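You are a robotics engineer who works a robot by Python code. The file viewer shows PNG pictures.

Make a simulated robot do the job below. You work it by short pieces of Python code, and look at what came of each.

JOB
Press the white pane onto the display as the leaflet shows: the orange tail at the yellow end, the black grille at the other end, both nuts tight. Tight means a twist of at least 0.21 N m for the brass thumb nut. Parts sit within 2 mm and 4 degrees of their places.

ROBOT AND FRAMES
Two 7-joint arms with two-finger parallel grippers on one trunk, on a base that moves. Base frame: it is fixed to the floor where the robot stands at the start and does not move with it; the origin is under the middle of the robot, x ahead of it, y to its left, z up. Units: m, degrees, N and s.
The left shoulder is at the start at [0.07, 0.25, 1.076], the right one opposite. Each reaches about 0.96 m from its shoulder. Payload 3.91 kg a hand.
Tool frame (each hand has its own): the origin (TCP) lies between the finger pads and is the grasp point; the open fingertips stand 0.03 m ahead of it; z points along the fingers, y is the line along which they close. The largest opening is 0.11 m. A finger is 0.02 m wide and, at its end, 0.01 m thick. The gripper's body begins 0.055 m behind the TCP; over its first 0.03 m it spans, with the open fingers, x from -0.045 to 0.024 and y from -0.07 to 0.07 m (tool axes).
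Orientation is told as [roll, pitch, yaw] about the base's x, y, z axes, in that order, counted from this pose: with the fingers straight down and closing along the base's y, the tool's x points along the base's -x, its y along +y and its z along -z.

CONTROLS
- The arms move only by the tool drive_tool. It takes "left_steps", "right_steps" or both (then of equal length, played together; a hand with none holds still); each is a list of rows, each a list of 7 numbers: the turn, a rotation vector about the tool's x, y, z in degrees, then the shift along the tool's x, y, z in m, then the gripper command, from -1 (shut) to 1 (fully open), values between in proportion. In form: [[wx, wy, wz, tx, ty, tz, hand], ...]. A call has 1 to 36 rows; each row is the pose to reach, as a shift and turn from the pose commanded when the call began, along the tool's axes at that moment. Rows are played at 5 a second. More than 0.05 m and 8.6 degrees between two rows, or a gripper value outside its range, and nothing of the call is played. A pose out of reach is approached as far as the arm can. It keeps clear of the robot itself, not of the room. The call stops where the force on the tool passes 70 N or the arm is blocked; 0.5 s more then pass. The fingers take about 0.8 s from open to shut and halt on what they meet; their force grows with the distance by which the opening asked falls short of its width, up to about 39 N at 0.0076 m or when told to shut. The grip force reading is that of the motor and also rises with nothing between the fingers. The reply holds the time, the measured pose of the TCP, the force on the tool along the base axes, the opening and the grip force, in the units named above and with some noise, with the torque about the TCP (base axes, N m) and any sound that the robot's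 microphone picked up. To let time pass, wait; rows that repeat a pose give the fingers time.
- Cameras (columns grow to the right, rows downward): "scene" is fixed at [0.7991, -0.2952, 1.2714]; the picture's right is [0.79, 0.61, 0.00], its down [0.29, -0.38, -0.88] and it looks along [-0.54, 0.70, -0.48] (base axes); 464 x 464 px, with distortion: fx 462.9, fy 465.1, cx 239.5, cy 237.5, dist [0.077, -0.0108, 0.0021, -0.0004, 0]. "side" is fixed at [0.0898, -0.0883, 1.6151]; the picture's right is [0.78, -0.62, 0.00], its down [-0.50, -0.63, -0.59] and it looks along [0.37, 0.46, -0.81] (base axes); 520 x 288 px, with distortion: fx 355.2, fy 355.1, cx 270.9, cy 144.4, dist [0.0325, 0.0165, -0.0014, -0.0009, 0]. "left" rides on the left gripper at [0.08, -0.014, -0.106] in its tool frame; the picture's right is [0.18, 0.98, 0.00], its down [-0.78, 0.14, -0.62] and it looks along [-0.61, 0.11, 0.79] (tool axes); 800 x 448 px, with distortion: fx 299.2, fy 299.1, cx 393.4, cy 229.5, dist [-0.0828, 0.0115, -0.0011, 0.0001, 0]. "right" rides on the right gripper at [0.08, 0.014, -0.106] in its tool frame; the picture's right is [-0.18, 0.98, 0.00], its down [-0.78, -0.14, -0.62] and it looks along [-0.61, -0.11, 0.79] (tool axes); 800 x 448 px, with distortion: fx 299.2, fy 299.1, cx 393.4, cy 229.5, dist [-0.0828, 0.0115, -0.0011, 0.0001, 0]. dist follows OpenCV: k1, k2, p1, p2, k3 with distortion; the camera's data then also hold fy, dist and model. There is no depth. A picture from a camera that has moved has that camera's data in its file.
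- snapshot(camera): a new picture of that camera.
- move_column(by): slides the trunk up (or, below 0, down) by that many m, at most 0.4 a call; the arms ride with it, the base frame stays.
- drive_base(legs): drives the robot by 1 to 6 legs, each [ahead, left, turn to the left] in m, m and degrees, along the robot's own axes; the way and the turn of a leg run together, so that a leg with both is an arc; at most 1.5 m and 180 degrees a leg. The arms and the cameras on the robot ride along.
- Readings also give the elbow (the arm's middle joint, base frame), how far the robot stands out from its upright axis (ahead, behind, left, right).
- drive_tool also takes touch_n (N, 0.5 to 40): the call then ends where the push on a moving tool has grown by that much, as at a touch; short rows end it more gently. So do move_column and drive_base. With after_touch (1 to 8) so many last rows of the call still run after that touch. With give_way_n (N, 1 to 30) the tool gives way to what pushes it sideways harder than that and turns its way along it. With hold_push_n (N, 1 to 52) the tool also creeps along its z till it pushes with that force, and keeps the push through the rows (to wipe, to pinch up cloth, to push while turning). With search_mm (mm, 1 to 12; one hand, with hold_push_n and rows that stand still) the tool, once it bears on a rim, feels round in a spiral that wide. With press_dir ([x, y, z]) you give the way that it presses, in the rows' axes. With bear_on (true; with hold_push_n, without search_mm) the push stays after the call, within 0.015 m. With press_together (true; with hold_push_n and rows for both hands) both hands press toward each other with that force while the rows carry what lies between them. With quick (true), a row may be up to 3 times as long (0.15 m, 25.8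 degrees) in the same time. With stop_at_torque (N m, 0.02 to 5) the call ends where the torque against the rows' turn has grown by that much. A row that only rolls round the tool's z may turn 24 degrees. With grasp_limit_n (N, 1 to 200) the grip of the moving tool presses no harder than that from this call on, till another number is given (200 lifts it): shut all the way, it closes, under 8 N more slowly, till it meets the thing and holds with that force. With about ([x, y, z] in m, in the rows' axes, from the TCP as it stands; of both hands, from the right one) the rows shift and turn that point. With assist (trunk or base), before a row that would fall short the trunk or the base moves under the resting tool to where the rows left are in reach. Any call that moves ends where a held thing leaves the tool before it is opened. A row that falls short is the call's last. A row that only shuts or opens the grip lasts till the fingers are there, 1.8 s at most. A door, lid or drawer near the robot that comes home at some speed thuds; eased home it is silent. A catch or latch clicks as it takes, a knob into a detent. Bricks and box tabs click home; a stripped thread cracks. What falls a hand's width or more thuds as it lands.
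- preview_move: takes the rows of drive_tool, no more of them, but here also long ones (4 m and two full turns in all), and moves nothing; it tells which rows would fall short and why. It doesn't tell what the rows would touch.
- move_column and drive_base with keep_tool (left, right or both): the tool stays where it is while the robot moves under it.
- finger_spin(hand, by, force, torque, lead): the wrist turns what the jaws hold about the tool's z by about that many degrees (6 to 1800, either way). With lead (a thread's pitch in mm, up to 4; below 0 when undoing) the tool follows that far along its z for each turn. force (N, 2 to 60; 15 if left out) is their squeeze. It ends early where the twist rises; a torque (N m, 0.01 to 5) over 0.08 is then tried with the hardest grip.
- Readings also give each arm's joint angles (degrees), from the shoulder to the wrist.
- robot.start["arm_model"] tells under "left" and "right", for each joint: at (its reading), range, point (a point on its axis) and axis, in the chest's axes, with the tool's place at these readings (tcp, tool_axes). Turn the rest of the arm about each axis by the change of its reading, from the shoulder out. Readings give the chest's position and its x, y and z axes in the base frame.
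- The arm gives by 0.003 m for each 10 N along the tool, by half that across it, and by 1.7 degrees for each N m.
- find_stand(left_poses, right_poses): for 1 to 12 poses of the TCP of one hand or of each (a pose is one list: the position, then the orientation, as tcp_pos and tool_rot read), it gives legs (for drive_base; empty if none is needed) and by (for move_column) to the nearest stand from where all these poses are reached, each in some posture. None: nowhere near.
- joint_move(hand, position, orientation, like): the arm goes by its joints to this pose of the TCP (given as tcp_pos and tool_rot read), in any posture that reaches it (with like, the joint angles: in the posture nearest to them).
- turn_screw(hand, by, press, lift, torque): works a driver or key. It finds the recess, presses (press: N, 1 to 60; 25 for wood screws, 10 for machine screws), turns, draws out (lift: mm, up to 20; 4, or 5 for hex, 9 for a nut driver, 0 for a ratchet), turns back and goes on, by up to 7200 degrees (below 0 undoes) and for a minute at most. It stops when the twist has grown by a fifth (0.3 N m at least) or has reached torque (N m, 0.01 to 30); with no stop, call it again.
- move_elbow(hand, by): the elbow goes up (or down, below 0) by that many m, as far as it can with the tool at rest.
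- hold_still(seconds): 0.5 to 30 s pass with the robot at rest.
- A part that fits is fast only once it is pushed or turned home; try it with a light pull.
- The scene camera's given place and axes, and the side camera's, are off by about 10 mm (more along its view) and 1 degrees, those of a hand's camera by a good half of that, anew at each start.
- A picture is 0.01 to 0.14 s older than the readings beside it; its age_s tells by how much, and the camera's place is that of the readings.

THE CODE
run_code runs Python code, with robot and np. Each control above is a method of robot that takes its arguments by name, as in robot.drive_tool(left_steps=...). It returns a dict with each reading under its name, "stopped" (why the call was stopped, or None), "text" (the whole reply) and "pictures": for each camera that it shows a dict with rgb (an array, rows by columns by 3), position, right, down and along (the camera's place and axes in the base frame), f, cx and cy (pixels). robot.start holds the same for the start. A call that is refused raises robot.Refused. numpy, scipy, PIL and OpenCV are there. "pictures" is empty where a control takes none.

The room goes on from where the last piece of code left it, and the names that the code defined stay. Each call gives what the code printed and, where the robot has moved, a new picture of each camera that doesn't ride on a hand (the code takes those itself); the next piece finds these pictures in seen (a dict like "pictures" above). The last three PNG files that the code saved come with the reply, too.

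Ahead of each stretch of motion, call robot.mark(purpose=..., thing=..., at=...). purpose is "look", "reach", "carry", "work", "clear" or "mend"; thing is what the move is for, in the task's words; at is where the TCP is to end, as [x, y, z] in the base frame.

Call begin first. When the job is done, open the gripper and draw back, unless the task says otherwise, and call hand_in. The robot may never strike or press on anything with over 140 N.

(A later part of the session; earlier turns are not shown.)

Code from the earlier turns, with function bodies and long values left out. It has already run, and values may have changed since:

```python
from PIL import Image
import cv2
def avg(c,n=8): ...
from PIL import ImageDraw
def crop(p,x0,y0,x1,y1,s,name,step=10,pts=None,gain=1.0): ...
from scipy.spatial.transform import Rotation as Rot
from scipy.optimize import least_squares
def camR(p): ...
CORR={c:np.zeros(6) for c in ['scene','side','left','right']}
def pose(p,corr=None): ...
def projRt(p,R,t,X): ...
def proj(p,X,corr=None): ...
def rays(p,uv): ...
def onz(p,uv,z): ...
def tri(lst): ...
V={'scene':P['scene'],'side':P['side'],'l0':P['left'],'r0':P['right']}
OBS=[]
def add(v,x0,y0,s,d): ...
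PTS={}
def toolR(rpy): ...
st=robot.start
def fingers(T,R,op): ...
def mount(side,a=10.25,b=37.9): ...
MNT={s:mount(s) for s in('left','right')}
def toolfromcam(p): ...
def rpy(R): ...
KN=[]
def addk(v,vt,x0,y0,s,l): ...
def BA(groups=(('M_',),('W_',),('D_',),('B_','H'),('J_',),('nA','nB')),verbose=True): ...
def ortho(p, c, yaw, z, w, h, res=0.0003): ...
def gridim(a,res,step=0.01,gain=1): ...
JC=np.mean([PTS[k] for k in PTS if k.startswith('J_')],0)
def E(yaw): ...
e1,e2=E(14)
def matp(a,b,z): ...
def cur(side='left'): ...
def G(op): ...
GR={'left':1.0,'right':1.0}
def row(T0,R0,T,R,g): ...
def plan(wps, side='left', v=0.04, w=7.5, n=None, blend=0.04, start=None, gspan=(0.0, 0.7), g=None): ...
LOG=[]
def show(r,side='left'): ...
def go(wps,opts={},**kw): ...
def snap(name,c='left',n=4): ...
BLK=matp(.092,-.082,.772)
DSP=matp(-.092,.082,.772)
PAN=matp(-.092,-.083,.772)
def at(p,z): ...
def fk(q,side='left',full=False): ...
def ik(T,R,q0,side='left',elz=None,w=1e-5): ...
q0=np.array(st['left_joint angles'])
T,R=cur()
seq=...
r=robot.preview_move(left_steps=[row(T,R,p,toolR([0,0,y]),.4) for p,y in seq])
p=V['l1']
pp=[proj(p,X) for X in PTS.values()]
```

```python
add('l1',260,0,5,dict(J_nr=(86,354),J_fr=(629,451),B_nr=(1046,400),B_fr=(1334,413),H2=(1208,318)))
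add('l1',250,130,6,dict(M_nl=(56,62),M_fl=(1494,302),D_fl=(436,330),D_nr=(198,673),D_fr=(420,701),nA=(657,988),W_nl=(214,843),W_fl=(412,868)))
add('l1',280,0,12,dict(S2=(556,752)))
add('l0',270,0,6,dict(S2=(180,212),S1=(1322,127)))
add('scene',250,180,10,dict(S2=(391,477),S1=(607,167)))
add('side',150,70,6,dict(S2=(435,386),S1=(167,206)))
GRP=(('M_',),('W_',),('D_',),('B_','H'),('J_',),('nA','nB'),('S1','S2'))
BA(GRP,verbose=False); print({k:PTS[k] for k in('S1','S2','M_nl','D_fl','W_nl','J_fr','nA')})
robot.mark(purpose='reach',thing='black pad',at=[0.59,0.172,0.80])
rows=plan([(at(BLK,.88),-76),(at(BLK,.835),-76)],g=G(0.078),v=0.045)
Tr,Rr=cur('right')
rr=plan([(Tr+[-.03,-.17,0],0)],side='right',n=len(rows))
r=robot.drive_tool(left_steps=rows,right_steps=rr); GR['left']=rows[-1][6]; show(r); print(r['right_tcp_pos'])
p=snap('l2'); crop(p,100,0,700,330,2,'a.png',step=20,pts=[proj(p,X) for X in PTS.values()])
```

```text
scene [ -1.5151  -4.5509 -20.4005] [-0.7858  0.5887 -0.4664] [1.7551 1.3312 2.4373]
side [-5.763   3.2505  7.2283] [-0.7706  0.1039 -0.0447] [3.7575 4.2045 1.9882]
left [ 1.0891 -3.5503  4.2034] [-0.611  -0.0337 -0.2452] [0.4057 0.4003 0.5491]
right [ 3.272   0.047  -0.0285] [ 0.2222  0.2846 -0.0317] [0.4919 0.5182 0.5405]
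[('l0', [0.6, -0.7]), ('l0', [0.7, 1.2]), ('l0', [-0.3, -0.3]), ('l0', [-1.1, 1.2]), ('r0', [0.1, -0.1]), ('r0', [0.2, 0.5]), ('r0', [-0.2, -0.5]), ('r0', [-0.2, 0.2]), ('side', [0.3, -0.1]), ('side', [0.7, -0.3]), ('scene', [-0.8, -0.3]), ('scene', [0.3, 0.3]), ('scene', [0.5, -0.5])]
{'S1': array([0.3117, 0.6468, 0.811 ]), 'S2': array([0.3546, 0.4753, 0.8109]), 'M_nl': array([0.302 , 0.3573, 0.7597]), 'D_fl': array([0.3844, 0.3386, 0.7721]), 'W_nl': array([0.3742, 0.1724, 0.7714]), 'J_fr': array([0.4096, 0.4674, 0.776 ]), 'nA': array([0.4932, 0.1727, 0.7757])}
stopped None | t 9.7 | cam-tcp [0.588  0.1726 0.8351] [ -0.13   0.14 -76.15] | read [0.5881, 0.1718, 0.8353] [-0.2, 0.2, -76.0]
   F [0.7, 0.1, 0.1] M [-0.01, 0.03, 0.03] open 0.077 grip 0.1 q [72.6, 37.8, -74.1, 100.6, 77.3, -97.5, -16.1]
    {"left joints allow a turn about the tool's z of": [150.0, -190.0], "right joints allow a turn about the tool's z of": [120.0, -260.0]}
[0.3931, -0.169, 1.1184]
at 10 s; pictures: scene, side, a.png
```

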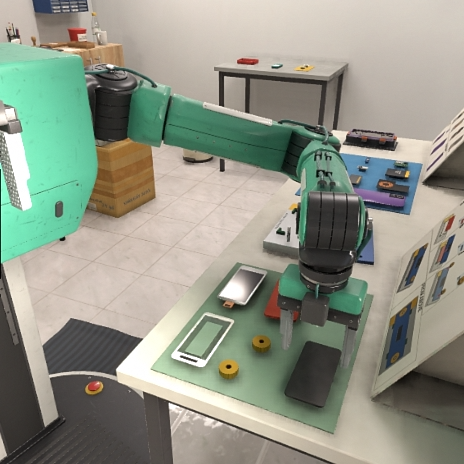

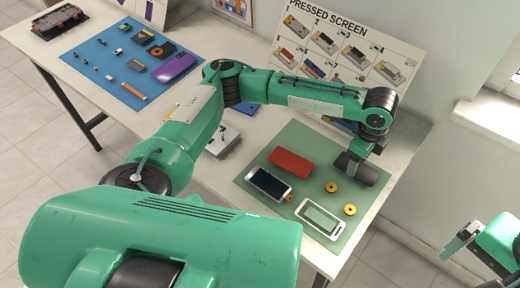

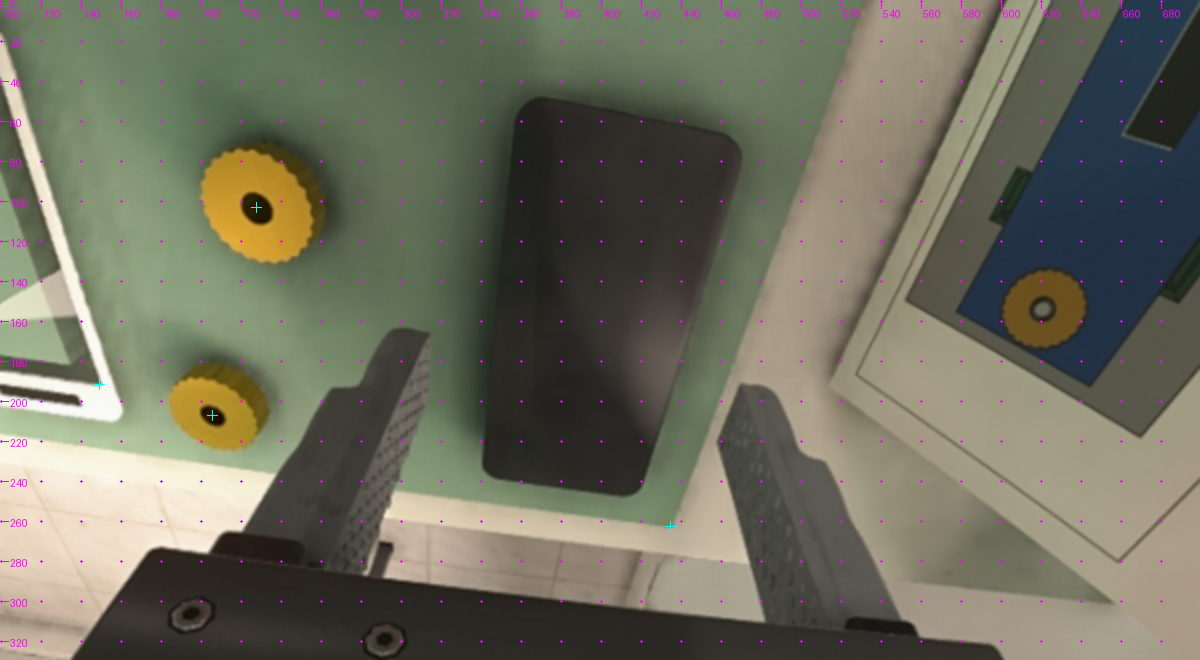

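```python
p=V['l2']; T,R=toolfromcam(p)
crop(p,130,60,330,240,7,'a.png',pts=[proj(p,X) for X in PTS.values()]+[proj(p,q) for q in fingers(T,R,0.077)])
crop(p,400,170,520,280,8,'b.png',pts=[proj(p,X) for X in PTS.values()]+[proj(p,q) for q in fingers(T,R,0.077)])
def multi(vs,c,yaw,z,w,h,res,name,gain=1,rect=None,circ=None):
    ims=[]
    for v in vs:
        im=gridim(ortho(V[v],c,yaw,z,w,h,res),res,gain=gain); d=ImageDraw.Draw(im); W,H=im.size
        if rect: d.rectangle([W/2-rect[0]/2/res,H/2-rect[1]/2/res,W/2+rect[0]/2/res,H/2+rect[1]/2/res],outline=(0,255,255))
        for (a,b,rr) in (circ or []): d.ellipse([W/2+(a-rr)/res,H/2-(b+rr)/res,W/2+(a+rr)/res,H/2-(b-rr)/res],outline=(0,255,255))
        d.text((20,20),v,fill=(255,255,0)); ims.append(np.array(im))
    Image.fromarray(np.concatenate(ims,1)).save(name)
multi(['l2','scene','l0'],BLK,14,0.772,0.08,0.14,0.00014,'c.png',gain=1.8,rect=(.058,.122))
```

```text
at 10 s; pictures: a.png, b.png, c.png
```

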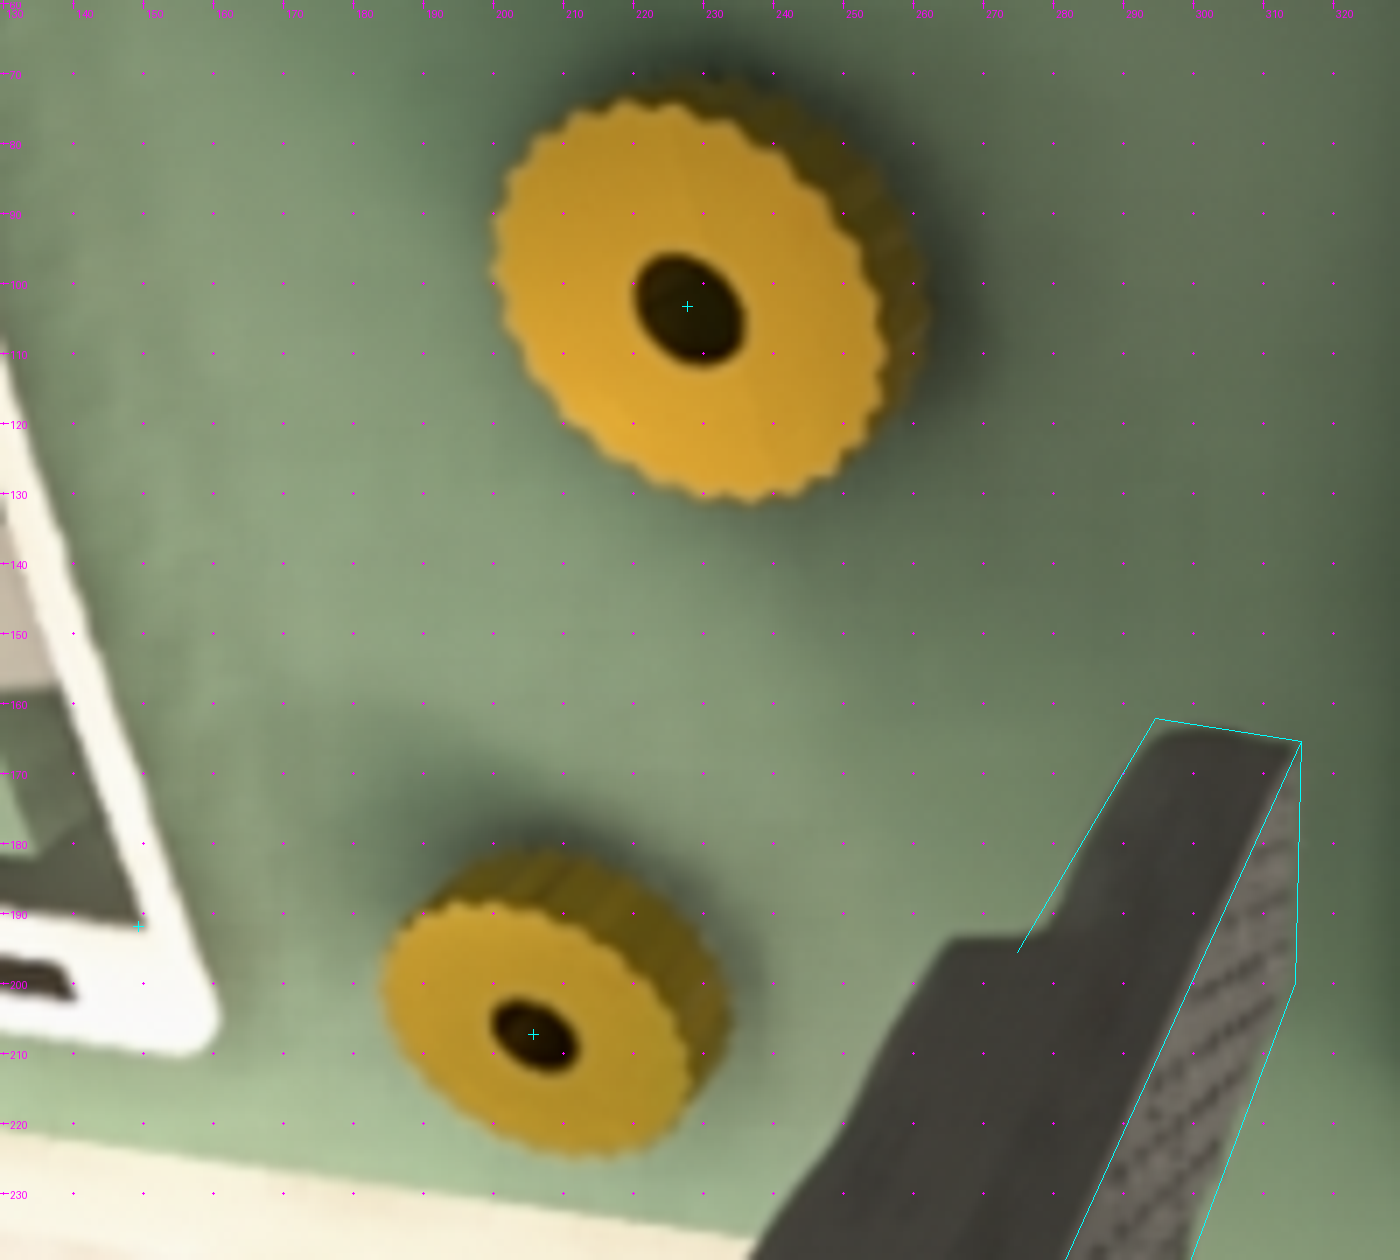

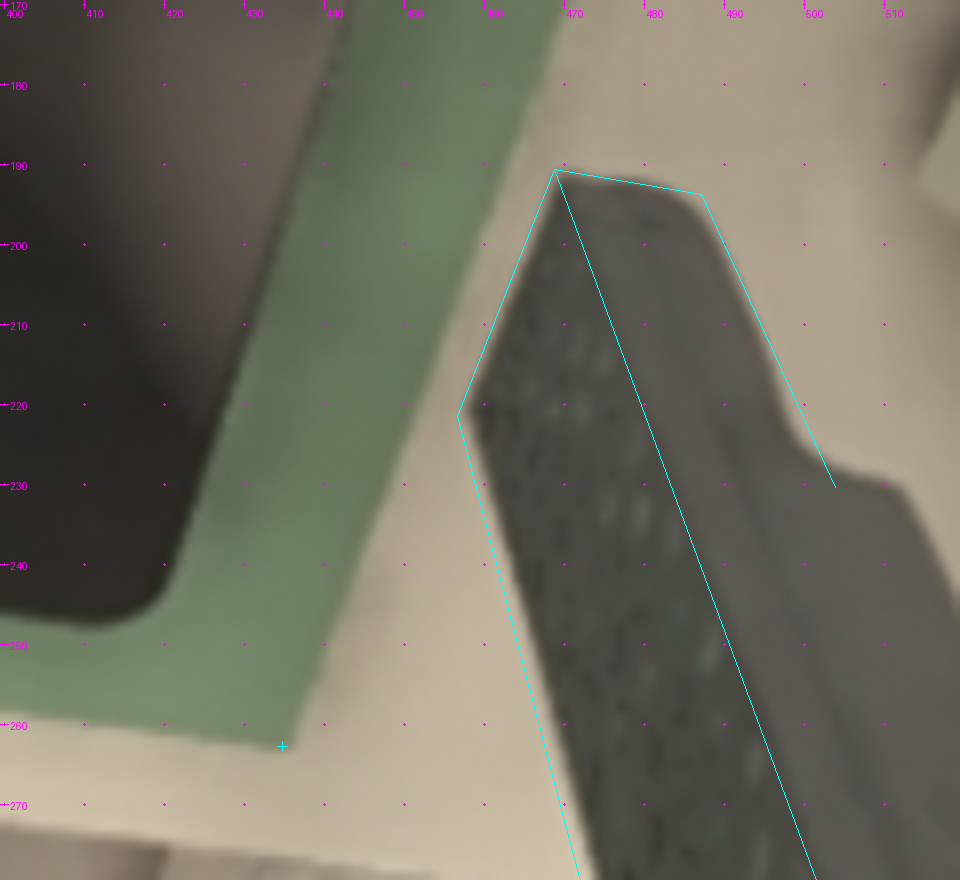

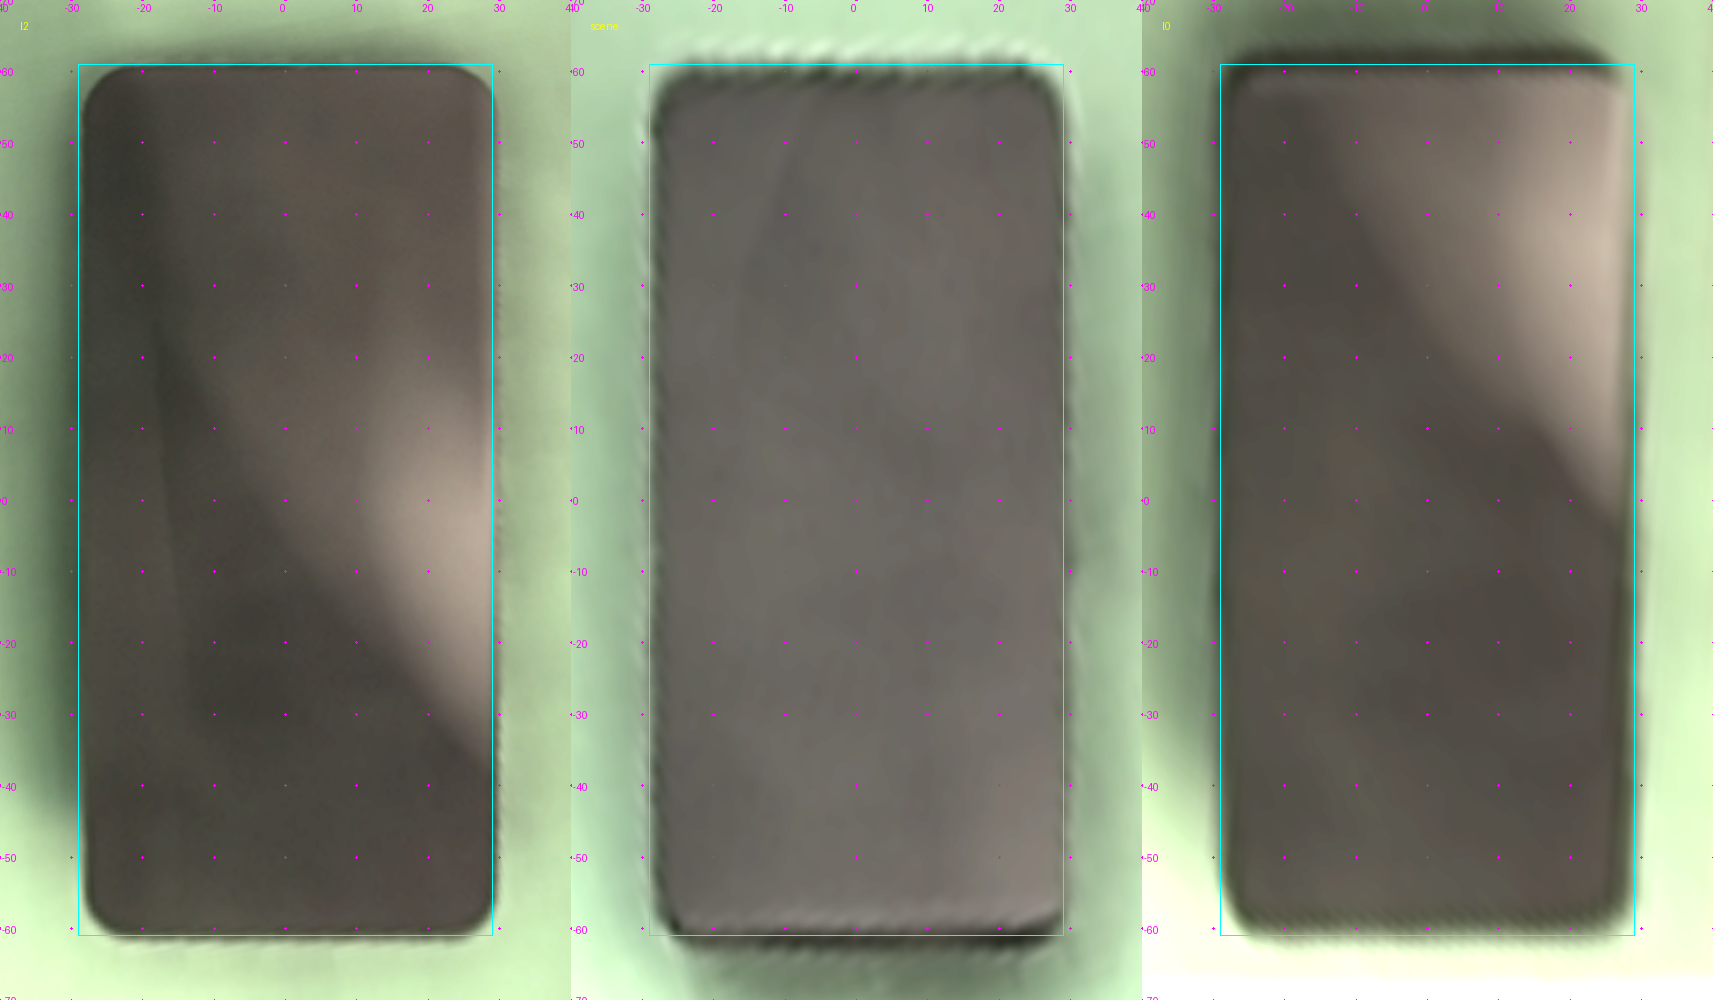

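```python
add('l2',130,60,7,dict(nA=(690,309),nB=(535,1036),W_fr=(146,931)))
add('l2',400,170,8,dict(M_fr=(292,752)))
addk('l2','l2',130,60,7,[((.01,-.039,.03),(1297,742))])
addk('l2','l2',400,170,8,[((.01,.039,.03),(560,172)),((-.01,.039,.03),(464,411))])
add('r0',390,0,5,dict(R_nr=(289,263),R_fr=(326,371),R_nl=(581,132),R_fl=(604,248)))
add('scene',140,250,6,dict(R_nr=(270,604),R_fr=(365,643),R_nl=(405,426),R_fl=(498,456)))
add('l0',0,0,5,dict(R_nl=(153,117),R_fl=(250,268)))
add('l1',250,130,6,dict(R_nl=(257,877),R_fl=(378,892)))
GRP=GRP+(('R_',),)
BA(GRP)
def edges(p,c,yaw,z,w,l,ch=None,win=0.003,sides=(-.05,-.04,-.03,.02,.03,.04,.05),ends=(-.02,-.014,.014,.02)):
    a1,a2=E(yaw); c=at(c,z); img=p['rgb'].astype(np.float32); s=np.arange(-win,win,0.00005)
    def one(base,n,tg):
        X=base+s[:,None,None]*n+np.linspace(-.002,.002,9)[None,:,None]*tg
        uv=proj(p,X.reshape(-1,3)).reshape(len(s),9,2).astype(np.float32)
        v=cv2.remap(img,uv[...,0],uv[...,1],cv2.INTER_CUBIC).mean(1)
        if ch is not None: v=(v@np.array(ch))[:,None]
        from scipy.ndimage import gaussian_filter1d as gf
        g=np.linalg.norm(gf(v,6,axis=0,order=1),axis=1); return round(float(s[g.argmax()]*1000),2)
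    print(' -x side',[one(c-a1*w/2+a2*t,a1,a2) for t in sides]); print(' +x side',[one(c+a1*w/2+a2*t,a1,a2) for t in sides])
    print(' -y end ',[one(c-a2*l/2+a1*t,a2,a1) for t in ends]); print(' +y end ',[one(c+a2*l/2+a1*t,a2,a1) for t in ends])
for v in('l2','scene'): print(v); edges(V[v],BLK,14,.772,.058,.122)
```

```text
scene [ -0.7776  -4.6485 -21.1165] [-0.7821  0.5411 -0.5228] [1.1578 1.2468 1.5021]
side [-5.9655  3.1698  6.5876] [-0.7596  0.1201 -0.1022] [3.6583 4.1505 1.6473]
left [ 1.0533 -3.6496  3.9353] [-0.6531 -0.0155 -0.2808] [0.2253 0.2431 0.4572]
right [ 3.1673 -0.1382 -0.1586] [ 0.1456  0.3187 -0.0649] [0.4394 0.378  0.5416]
B_fl [0.4487 0.7203 0.7649] [0.6 0.7 1.1] [('side', 0.0), ('scene', 0.1), ('l0', 0.0)]
B_fr [0.5332 0.5314 0.7649] [0.6 0.4 1.1] [('side', 0.5), ('scene', 0.1), ('l0', 0.2), ('l1', 0.2)]
B_nl [0.3966 0.6972 0.7649] [0.5 0.6 1.1] [('side', 0.2), ('scene', 0.2), ('l0', 0.1)]
B_nr [0.4805 0.5082 0.7649] [0.5 0.4 1.1] [('side', 0.1), ('scene', 0.4), ('l0', 0.4), ('l1', 0.3)]
D_fl [0.3845 0.3386 0.7723] [0.3 0.4 0.8] [('scene', 0.2), ('l0', 0.1), ('side', 0.1), ('l1', 0.0)]
D_fr [0.4089 0.2418 0.7723] [0.4 0.5 0.8] [('r0', 0.2), ('l0', 0.2), ('side', 0.7), ('l1', 0.2)]
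D_nl [0.3355 0.3259 0.7724] [0.9 1.  0.8] [('scene', 0.1), ('side', 0.2)]
D_nr [0.3595 0.229  0.7724] [0.4 0.7 0.8] [('l0', 0.2), ('side', 0.5), ('l1', 0.2)]
H1 [0.4289 0.6945 0.765 ] [0.6 0.7 1.1] [('side', 0.3), ('scene', 0.2), ('l0', 0.1)]
H2 [0.5004 0.5343 0.765 ] [0.5 0.4 1.1] [('side', 0.3), ('scene', 0.1), ('l0', 0.3), ('l1', 0.1)]
J_fl [0.3558 0.6795 0.7764] [0.5 0.6 1. ] [('side', 0.5), ('scene', 0.2), ('l0', 0.2)]
J_fr [0.4096 0.4674 0.7764] [0.3 0.3 1. ] [('side', 0.2), ('scene', 0.3), ('l0', 0.2), ('l1', 0.1)]
J_nl [0.2578 0.6552 0.7764] [1.  1.5 1. ] [('side', 0.2), ('scene', 0.1)]
J_nr [0.3098 0.4423 0.7765] [0.4 0.4 1. ] [('side', 0.2), ('scene', 0.1), ('l1', 0.1)]
M_fl [0.5775 0.4271 0.76  ] [0.5 0.5 0.8] [('scene', 0.2), ('r0', 0.2), ('side', 0.3), ('l1', 0.1)]
M_fr [0.6593 0.1022 0.7601] [0.5 0.7 0.8] [('scene', 0.0), ('r0', 0.7), ('l0', 0.3), ('side', 0.2), ('l2', 0.4)]
M_nl [0.302  0.3572 0.76  ] [0.4 0.5 0.8] [('scene', 0.1), ('side', 0.1), ('l1', 0.1)]
M_nr [0.384  0.0335 0.76  ] [0.6 0.6 0.8] [('scene', 0.1), ('r0', 0.1), ('side', 0.3)]
R_fl [0.4163 0.1696 0.7696] [0.4 0.5 0.7] [('r0', 0.1), ('scene', 0.1), ('l0', 0.2), ('l1', 0.6)]
R_fr [0.4357 0.0921 0.7697] [0.6 1.  0.8] [('r0', 0.6), ('scene', 0.6)]
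R_nl [0.3872 0.1626 0.7698] [0.4 0.5 0.7] [('r0', 0.4), ('scene', 0.1), ('l0', 0.2), ('l1', 0.1)]
R_nr [0.407  0.0852 0.7698] [0.6 0.7 0.8] [('r0', 0.3), ('scene', 0.6)]
S1 [0.3116 0.6467 0.8114] [0.4 0.5 1.1] [('l0', 0.1), ('scene', 0.7), ('side', 0.2)]
S2 [0.3546 0.4753 0.8113] [0.3 0.4 1.1] [('l1', 0.4), ('l0', 0.8), ('scene', 0.1), ('side', 1.1)]
W_fl [0.4228 0.1847 0.7713] [0.4 0.5 0.7] [('scene', 0.1), ('r0', 0.3), ('l0', 0.4), ('side', 1.5), ('l1', 0.3)]
W_fr [0.4465 0.0891 0.7715] [0.4 0.5 0.7] [('scene', 0.5), ('r0', 0.3), ('side', 0.4), ('l2', 0.1)]
W_nl [0.3745 0.1723 0.7716] [0.4 0.5 0.7] [('scene', 0.1), ('r0', 0.2), ('l0', 0.2), ('side', 0.2), ('l1', 0.2)]
W_nr [0.3987 0.0772 0.7716] [0.6 0.6 0.7] [('scene', 0.4), ('r0', 0.0), ('side', 0.8)]
nA [0.4934 0.1727 0.7761] [0.3 0.4 0.7] [('scene', 0.1), ('r0', 0.1), ('l0', 0.1), ('side', 0.0), ('l1', 0.1), ('l2', 0.1)]
nB [0.4863 0.0968 0.7761] [0.3 0.5 0.7] [('scene', 0.1), ('r0', 0.1), ('l0', 0.2), ('side', 0.2), ('l2', 0.1)]
[('l0', [0.8, -0.6]), ('l0', [0.8, 1.1]), ('l0', [-0.4, -0.2]), ('l0', [-1.3, 1.2]), ('r0', [0.2, -0.2]), ('r0', [0.2, 0.4]), ('r0', [-0.2, -0.4]), ('r0', [-0.3, 0.3]), ('side', [0.4, -0.0]), ('side', [0.9, -0.2]), ('scene', [-0.8, -0.1]), ('scene', [0.2, 0.5]), ('scene', [0.4, -0.5]), ('l2', [-0.2, -0.2]), ('l2', [0.1, -0.1]), ('l2', [-0.0, 0.8])]
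l2
 -x side [0.8, 0.7, 0.2, 0.45, 0.4, 0.5, 0.5]
 +x side [0.8, 0.8, 1.0, 0.85, 0.85, 0.65, 0.7]
 -y end  [-0.75, -0.75, -0.7, -0.7]
 +y end  [-0.1, 0.0, 0.2, 0.2]
scene
 -x side [0.75, 0.55, 0.75, 0.45, 0.6, 0.55, 0.5]
 +x side [1.1, 1.45, 1.6, 1.15, 0.8, 1.05, 0.95]
 -y end  [-1.8, -1.7, 1.25, -1.65]
 +y end  [0.4, 0.55, 0.75, 0.9]
at 10 s; pictures: none, as the robot has not moved
```

```python
BLK=BLK+0.00065*e1
r=go([(at(BLK,.7988),-75.9)],v=0.02)
print(BLK)
p=snap('l3'); T,R=toolfromcam(p)
edges(p,BLK,14.1,.7724,.058,.122,sides=(-.05,.02,.03,.04,.05))
crop(p,240,20,560,320,4,'a.png',step=20,pts=[proj(p,q) for q in fingers(T,R,0.078)],gain=1.4)
```

```text
5 rows
stopped None | t 11.3 | cam-tcp [0.5919 0.1706 0.8002] [ -0.1    0.11 -76.09] | read [0.5919, 0.171, 0.799] [-0.2, 0.2, -76.0]
   F [0.0, -0.3, -0.5] M [0.01, 0.02, 0.0] open 0.077 grip 0.1 q [69.8, 37.3, -75.4, 99.0, 74.5, -94.5, -17.1]
    {"left joints allow a turn about the tool's z of": [150.0, -200.0]}
[0.5904 0.1726 0.772 ]
 -x side [0.6, -2.1, 0.35, 0.4, 0.4]
 +x side [1.45, 1.4, 1.35, 1.45, 1.35]
 -y end  [-2.6, -2.6, -2.6, -2.6]
 +y end  [-1.3, -1.25, -1.1, -1.1]
at 11 s; pictures: scene, side, a.png
```

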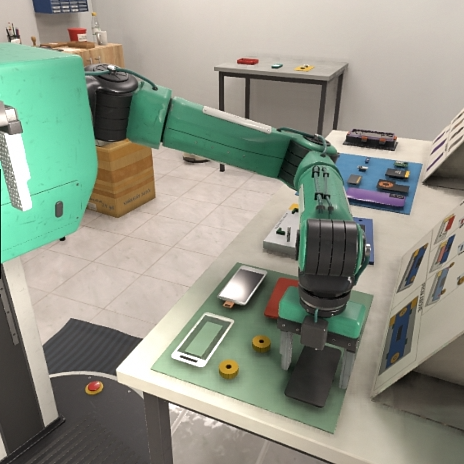

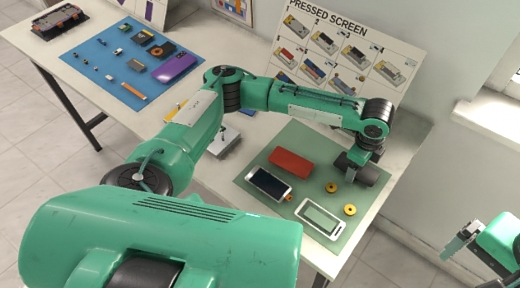

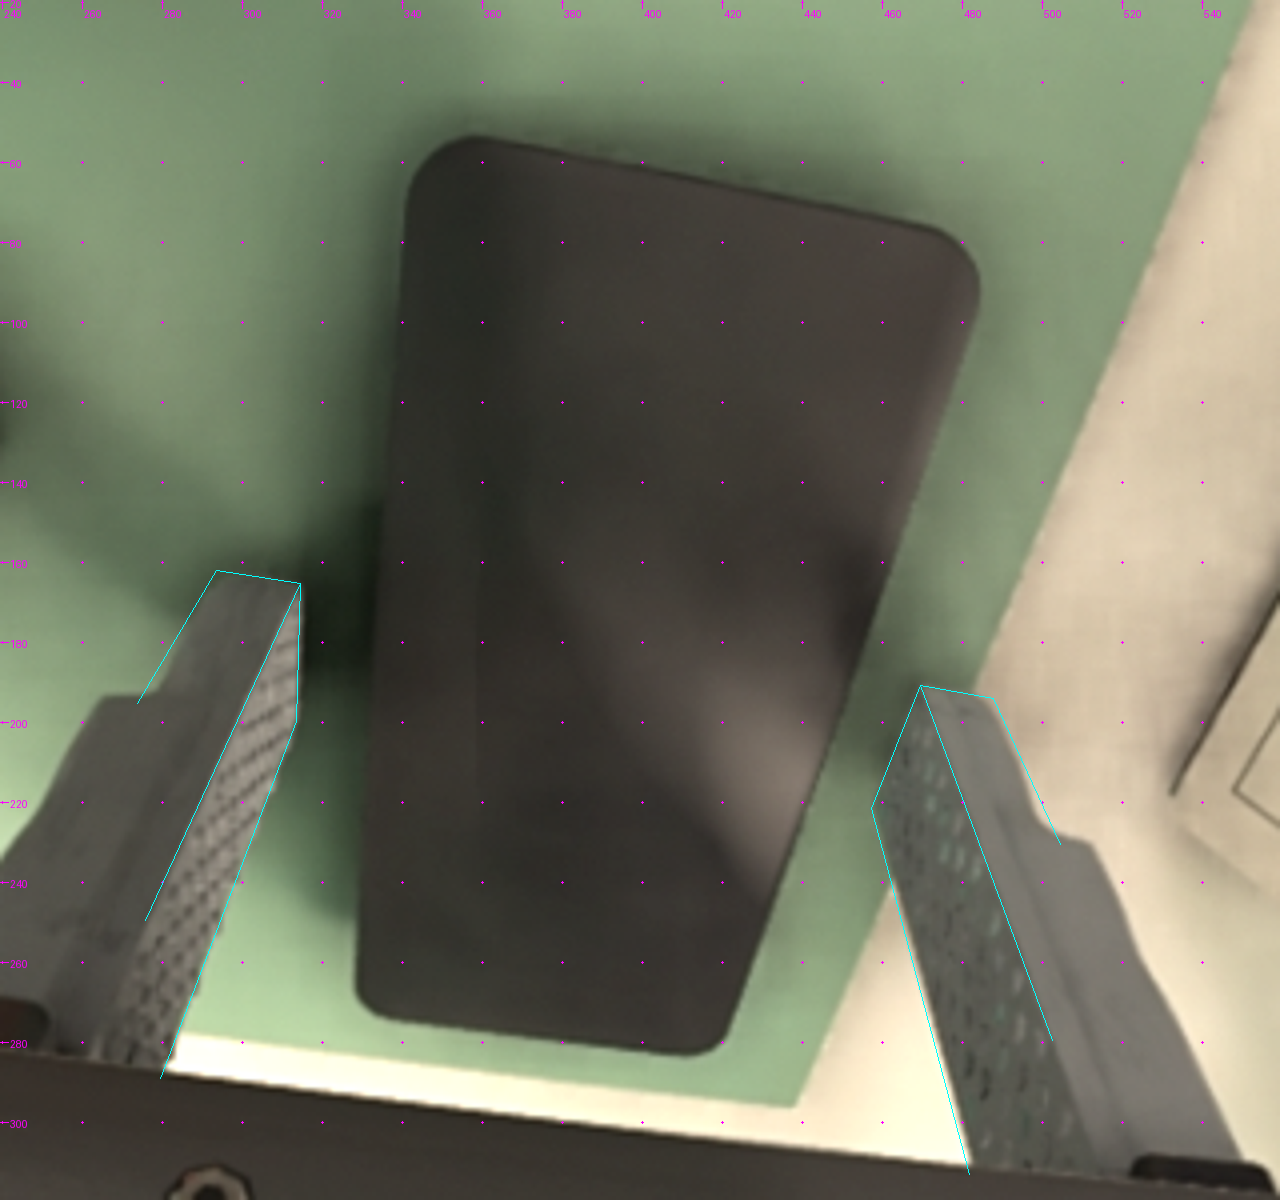

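```python
def apply(C,rw): return (C[0]+C[1]@np.array(rw[3:6]),C[1]@Rot.from_rotvec(np.radians(rw[:3])).as_matrix())
C1=(np.array([.42,.46,.98]),toolR([0,0,-76])); C2=apply(C1,rows[-1])
C3=apply(C2,row(LOG[1][1],LOG[1][2],at(BLK,.7988),toolR([0,0,-75.9]),0))
def setpose(p,T,R):
    Rm,tm=MNT[p['cam']]; p['position']=T+R@tm; M=R@Rm; p['right'],p['down'],p['along']=M[:,0],M[:,1],M[:,2]
def fuse(C,lg):
    r,T,R=lg; Ts=[T,np.array(r['left_tcp_pos'])]; Rs=[R,toolR(r['left_tool_rot'])]
    if C is not None: Ts.append(C[0])
    return np.mean(Ts,0),Rot.from_matrix(np.array(Rs)).mean().as_matrix()
for nm,C,lg in zip(('l1','l2','l3'),(C1,C2,C3),LOG):
    print(nm,C[0],rpy(C[1]),lg[1]-C[0],np.array(lg[0]['left_tcp_pos'])-C[0],rpy(lg[2]))
    setpose(V[nm],*fuse(C,lg))
setpose(V['l0'],*fuse(None,(st,*toolfromcam(V['l0']))))
CMD=C3
crop(V['l3'],60,60,300,290,5,'a.png',pts=[proj(V['l3'],X) for X in PTS.values()])
```

```text
l1 [0.42 0.46 0.98] [  0.   0. -76.] [ 0.0001  0.0005 -0.0011] [0.0004 0.0003 0.0003] [  0.0815  -0.0835 -75.8221]
l2 [0.5886 0.1717 0.8355] [ -0.0818   0.0832 -76.178 ] [-0.0005  0.0009 -0.0004] [-0.0005  0.0001 -0.0002] [ -0.1308   0.1409 -76.1512]
l3 [0.591  0.1717 0.7992] [  0.0488  -0.0579 -75.9269] [ 0.0009 -0.0011  0.001 ] [ 0.0009 -0.0007 -0.0002] [ -0.099    0.1122 -76.0905]
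at 11 s; pictures: a.png
```

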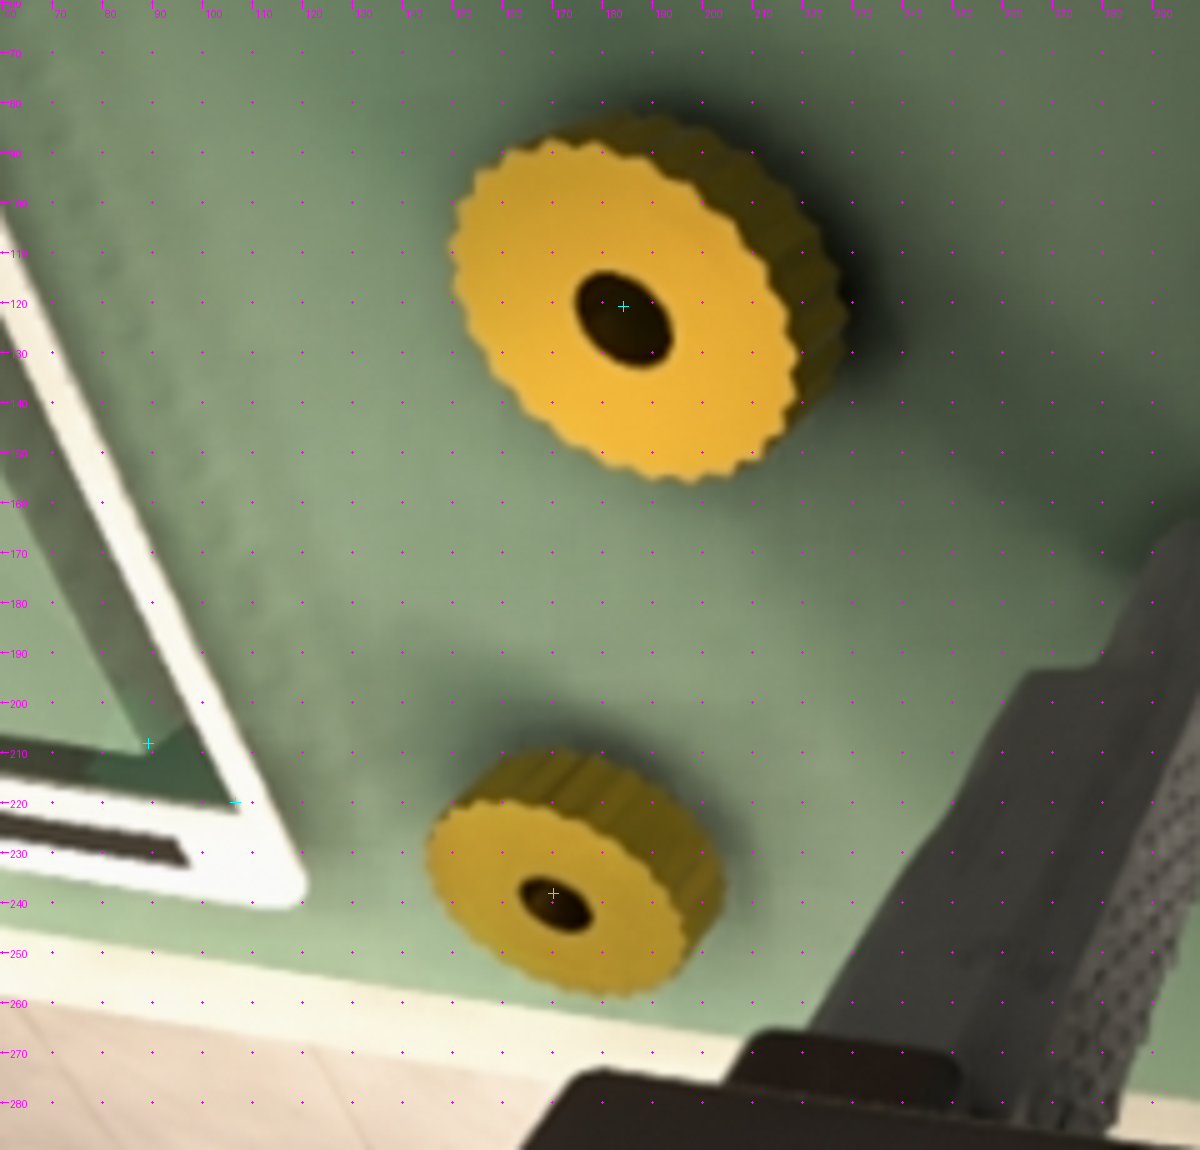

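```python
add('l3',60,60,5,dict(nA=(624,319),nB=(556,904),W_fr=(241,815),R_fr=(151,756)))
add('l3',240,20,4,dict(M_fr=(795,1107)))
def BA(groups=None,verbose=False):
    groups=groups or GRP
    names=sorted({k for v,k,u in OBS if sum(1 for o in OBS if o[1]==k)>1})
    obs=[o for o in OBS if o[1] in names]
    X0=np.array([tri([(V[v],u) for v,k,u in obs if k==n]) for n in names])
    cams=list(CORR)
    kn=[(v,vt,toolfromcam(V[vt])[0]+toolfromcam(V[vt])[1]@q,u) for v,vt,q,u in KN]
    byv={v:([names.index(q[1]) for q in obs if q[0]==v],np.array([q[2] for q in obs if q[0]==v])) for v in V}
    used=[v for v in V if len(byv[v][0]) or any(k[0]==v for k in kn)]
    hv=[v for v in used if V[v]['cam'] in('left','right')]; n0=24+6*len(hv)
    B={v:(camR(V[v]),np.array(V[v]['position'])) for v in used}
    def f(x):
        C={c:(x[6*i:6*i+3],Rot.from_rotvec(x[6*i+3:6*i+6]).as_matrix()) for i,c in enumerate(cams)}; X=x[n0:].reshape(-1,3); r=[]
        ex=x[24:n0].reshape(-1,6); Re=Rot.from_rotvec(ex[:,3:]).as_matrix()
        Rt={v:(B[v][0]@C[V[v]['cam']][1],B[v][1]+B[v][0]@C[V[v]['cam']][0]) for v in used}
        for v in used:
            R,t=Rt[v]
            if v in hv: i=hv.index(v); R=Re[i]@R; t=t+ex[i,:3]
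            if len(byv[v][0]): r.append(((projRt(V[v],R,t,X[byv[v][0]])-byv[v][1])/0.3).ravel())
        for v,vt,Xk,u in kn: r.append((projRt(V[v],*Rt[v],Xk)[0]-u)/0.7)
        for i,c in enumerate(cams):
            s=(0.01,0.014) if c in('scene','side') else (0.004,0.007)
            r.append(x[6*i:6*i+3]/s[0]); r.append(x[6*i+3:6*i+6]/s[1])
        r.append((ex/np.array([.0005]*3+[.001]*3)).ravel())
        for g in groups:
            z=X[[i for i,n in enumerate(names) if n.startswith(g)],2]
            if len(z): r.append((z-z.mean())/0.0002)
        return np.concatenate(r)
    s=least_squares(f,np.r_[np.concatenate([CORR[c] for c in cams]),np.concatenate([V[v].get('extra',np.zeros(6)) for v in hv]),X0.ravel()],loss='soft_l1',x_scale=0.001,max_nfev=25)
    sd=np.sqrt(np.diag(np.linalg.inv(s.jac.T@s.jac)))
    for i,c in enumerate(cams): CORR[c]=s.x[6*i:6*i+6]; print(c,CORR[c][:3]*1000,np.degrees(CORR[c][3:]),sd[6*i:6*i+3]*1000)
    for i,v in enumerate(hv): V[v]['extra']=s.x[24+6*i:30+6*i]; print(v,(V[v]['extra'][:3]*1000).round(2),np.degrees(V[v]['extra'][3:]).round(2),truetool(V[v])[0])
    for i,(n,X) in enumerate(zip(names,s.x[n0:].reshape(-1,3))):
        PTS[n]=X
        if verbose: print(n,X,[(v,round(float(np.linalg.norm(proj(V[v],X)[0]-u)),1)) for v,k,u in obs if k==n])
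def truetool(p):
    R,t=pose(p); Rm,tm=MNT[p['cam']]; k=CORR[p['cam']]
    Rt=R@(Rm@Rot.from_rotvec(k[3:]).as_matrix()).T
    return t-Rt@(tm+Rm@k[:3]),Rt
BA(verbose=True)
for v in('l2','l3','scene'): print(v); edges(V[v],BLK,14.1,.7724,.058,.122)
```

```text
scene [ -0.8     -4.9165 -21.356 ] [-0.8    0.552 -0.58 ] [1.2676 1.1256 1.5273]
side [-6.3157  4.3424  6.4928] [-0.675   0.1773 -0.1883] [3.1305 3.579  1.6184]
left [ 0.9414 -4.0397  4.3053] [-0.8044  0.0187 -0.2889] [0.3135 0.311  0.4603]
right [ 3.2704 -0.5974 -0.263 ] [-0.0284  0.2904 -0.0998] [0.4758 0.4867 0.544 ]
l0 [ 0.19 -1.16  0.38] [-0.04 -0.01  0.03] [0.3947 0.5708 1.034 ]
r0 [-0.08  0.09  0.26] [ 0. -0.  0.] [0.4245 0.0033 1.1169]
l1 [ 0.31  0.27 -0.11] [ 0.01 -0.02  0.01] [0.4205 0.4605 0.9796]
l2 [ 0.01  0.13 -0.09] [0.01 0.   0.01] [0.5882 0.1722 0.8352]
l3 [-0.26  0.12 -0.22] [ 0.01  0.   -0.05] [0.5913 0.1712 0.7992]
B_fl [0.4491 0.7198 0.7656] [('side', 0.0), ('scene', 0.1), ('l0', 0.0)]
B_fr [0.5337 0.5309 0.7656] [('side', 0.5), ('scene', 0.2), ('l0', 0.1), ('l1', 0.2)]
B_nl [0.3969 0.6966 0.7656] [('side', 0.2), ('scene', 0.2), ('l0', 0.0)]
B_nr [0.4811 0.5078 0.7656] [('side', 0.1), ('scene', 0.4), ('l0', 0.3), ('l1', 0.2)]
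D_fl [0.3851 0.338  0.7728] [('scene', 0.1), ('l0', 0.1), ('side', 0.1), ('l1', 0.2)]
D_fr [0.4096 0.2412 0.7729] [('r0', 0.2), ('l0', 0.2), ('side', 0.7), ('l1', 0.1)]
D_nl [0.3362 0.3254 0.7729] [('scene', 0.1), ('side', 0.2)]
D_nr [0.3602 0.2285 0.7729] [('l0', 0.2), ('side', 0.5), ('l1', 0.2)]
H1 [0.4292 0.694  0.7656] [('side', 0.3), ('scene', 0.1), ('l0', 0.1)]
H2 [0.501  0.5339 0.7657] [('side', 0.3), ('scene', 0.1), ('l0', 0.4), ('l1', 0.1)]
J_fl [0.3561 0.6789 0.7768] [('side', 0.5), ('scene', 0.3), ('l0', 0.2)]
J_fr [0.4101 0.4669 0.7768] [('side', 0.3), ('scene', 0.2), ('l0', 0.1), ('l1', 0.1)]
J_nl [0.2582 0.6545 0.7768] [('side', 0.1), ('scene', 0.1)]
J_nr [0.3104 0.4419 0.7768] [('side', 0.2), ('scene', 0.0), ('l1', 0.0)]
M_fl [0.5782 0.4266 0.7606] [('scene', 0.1), ('r0', 0.2), ('side', 0.2), ('l1', 0.0)]
M_fr [0.6598 0.1021 0.7606] [('scene', 0.0), ('r0', 0.4), ('l0', 0.3), ('side', 0.1), ('l2', 0.1), ('l3', 0.1)]
M_nl [0.3027 0.3567 0.7606] [('scene', 0.1), ('side', 0.1), ('l1', 0.0)]
M_nr [0.3848 0.0332 0.7605] [('scene', 0.1), ('r0', 0.1), ('side', 0.3)]
R_fl [0.417  0.1692 0.7702] [('r0', 0.1), ('scene', 0.1), ('l0', 0.2), ('l1', 0.5)]
R_fr [0.4364 0.0915 0.7703] [('r0', 0.7), ('scene', 0.5), ('l3', 0.0)]
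R_nl [0.3879 0.1621 0.7704] [('r0', 0.4), ('scene', 0.2), ('l0', 0.2), ('l1', 0.1)]
R_nr [0.4078 0.0849 0.7703] [('r0', 0.3), ('scene', 0.6)]
S1 [0.3118 0.646  0.8116] [('l0', 0.1), ('scene', 0.7), ('side', 0.1)]
S2 [0.3551 0.4748 0.8116] [('l1', 0.1), ('l0', 0.3), ('scene', 0.0), ('side', 1.1)]
W_fl [0.4235 0.1843 0.7719] [('scene', 0.1), ('r0', 0.3), ('l0', 0.4), ('side', 1.5), ('l1', 0.3)]
W_fr [0.4475 0.0887 0.7721] [('scene', 0.5), ('r0', 0.4), ('side', 0.5), ('l2', 0.0), ('l3', 0.2)]
W_nl [0.3752 0.1718 0.7721] [('scene', 0.1), ('r0', 0.2), ('l0', 0.1), ('side', 0.2), ('l1', 0.0)]
W_nr [0.3995 0.0769 0.7721] [('scene', 0.4), ('r0', 0.0), ('side', 0.8)]
nA [0.494  0.1723 0.7768] [('scene', 0.1), ('r0', 0.1), ('l0', 0.1), ('side', 0.0), ('l1', 0.1), ('l2', 0.1), ('l3', 0.1)]
nB [0.487  0.0966 0.7767] [('scene', 0.0), ('r0', 0.1), ('l0', 0.2), ('side', 0.2), ('l2', 0.1), ('l3', 0.1)]
l2
 -x side [0.35, 0.2, -0.35, -0.05, -0.05, 0.0, 0.0]
 +x side [0.1, 0.15, 0.3, 0.1, 0.1, -0.05, -0.1]
 -y end  [-1.05, -1.1, -1.05, -1.05]
 +y end  [-0.75, -0.65, -0.5, -0.5]
l3
 -x side [0.35, 0.25, 0.1, 0.25, 0.0, 0.1, 0.15]
 +x side [0.6, 0.6, 0.6, 0.5, 0.5, 0.5, 0.45]
 -y end  [-1.6, -1.6, -1.6, -1.6]
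 +y end  [-0.55, -0.55, -0.35, -0.4]
scene
 -x side [0.4, 0.25, 0.45, 0.25, 0.4, 0.4, 0.3]
 +x side [0.75, 1.15, 1.25, 0.9, 0.55, 0.85, 0.75]
 -y end  [-1.95, -1.85, 1.05, -1.8]
 +y end  [0.2, 0.4, 0.6, 0.7]
at 11 s; pictures: none, as the robot has not moved
```

```python
def run(rows,**opts):
    global CMD
    r=robot.drive_tool(left_steps=rows,**opts); GR['left']=rows[-1][6]; show(r)
    if r['stopped'] is None and not any(k in opts for k in('hold_push_n','give_way_n')): CMD=apply(CMD,rows[-1])
    else: CMD=fuse(None,LOG[-1])
    print('   cmd',CMD[0],rpy(CMD[1]).round(2),len(rows),'rows')
    return r
def go(wps,opts={},**kw): return run(plan(wps,start=CMD,**kw),**opts)
def grip(g,**opts): return run([[0,0,0,0,0,0,g]],**opts)
def snap(name,c='left',n=4):
    p=avg(c,n); p['cam']=c; V[name]=p
    if c=='left':
        setpose(p,*fuse(CMD,LOG[-1]))
        q=dict(p); setpose(q,np.zeros(3),toolR([0,0,-90])); V[name+'t']=q   # hand frame: x = tool y, y = tool x, z up
    return p
r=grip(-1,grasp_limit_n=15)
p=snap('l4'); T,R=toolfromcam(p)
edges(V['l4t'],[0,0],0,-.026,.058,.122,sides=(-.05,.02,.03,.04,.05))
crop(p,240,20,560,320,4,'a.png',step=20,gain=1.4)
```

```text
stopped None | t 12.7 | cam-tcp [0.5902 0.1708 0.7986] [ -0.29  -0.15 -76.18] | read [0.5917, 0.1711, 0.7992] [-0.3, 0.0, -76.2]
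   F [0.2, -0.3, -0.4] M [0.02, 0.0, 0.01] open 0.0572 grip 13.5 q [69.7, 37.4, -75.2, 99.0, 74.6, -94.4, -17.2]
    {'left_mean force': [-0.19, 0.03, 0.04], 'right_mean force': [0.0, 0.13, 0.13], "left joints allow a turn about the tool's z of": [150.0, -200.0]}
   cmd [0.591  0.1717 0.7992] [  0.05  -0.06 -75.93] 1 rows
 -x side [0.5, -2.1, -0.15, 0.0, -0.05]
 +x side [0.5, 0.45, 0.3, 0.2, 0.1]
 -y end  [0.4, 0.3, -0.25, -0.35]
 +y end  [0.35, 0.4, 0.5, 0.5]
at 13 s; pictures: scene, side, a.png
```

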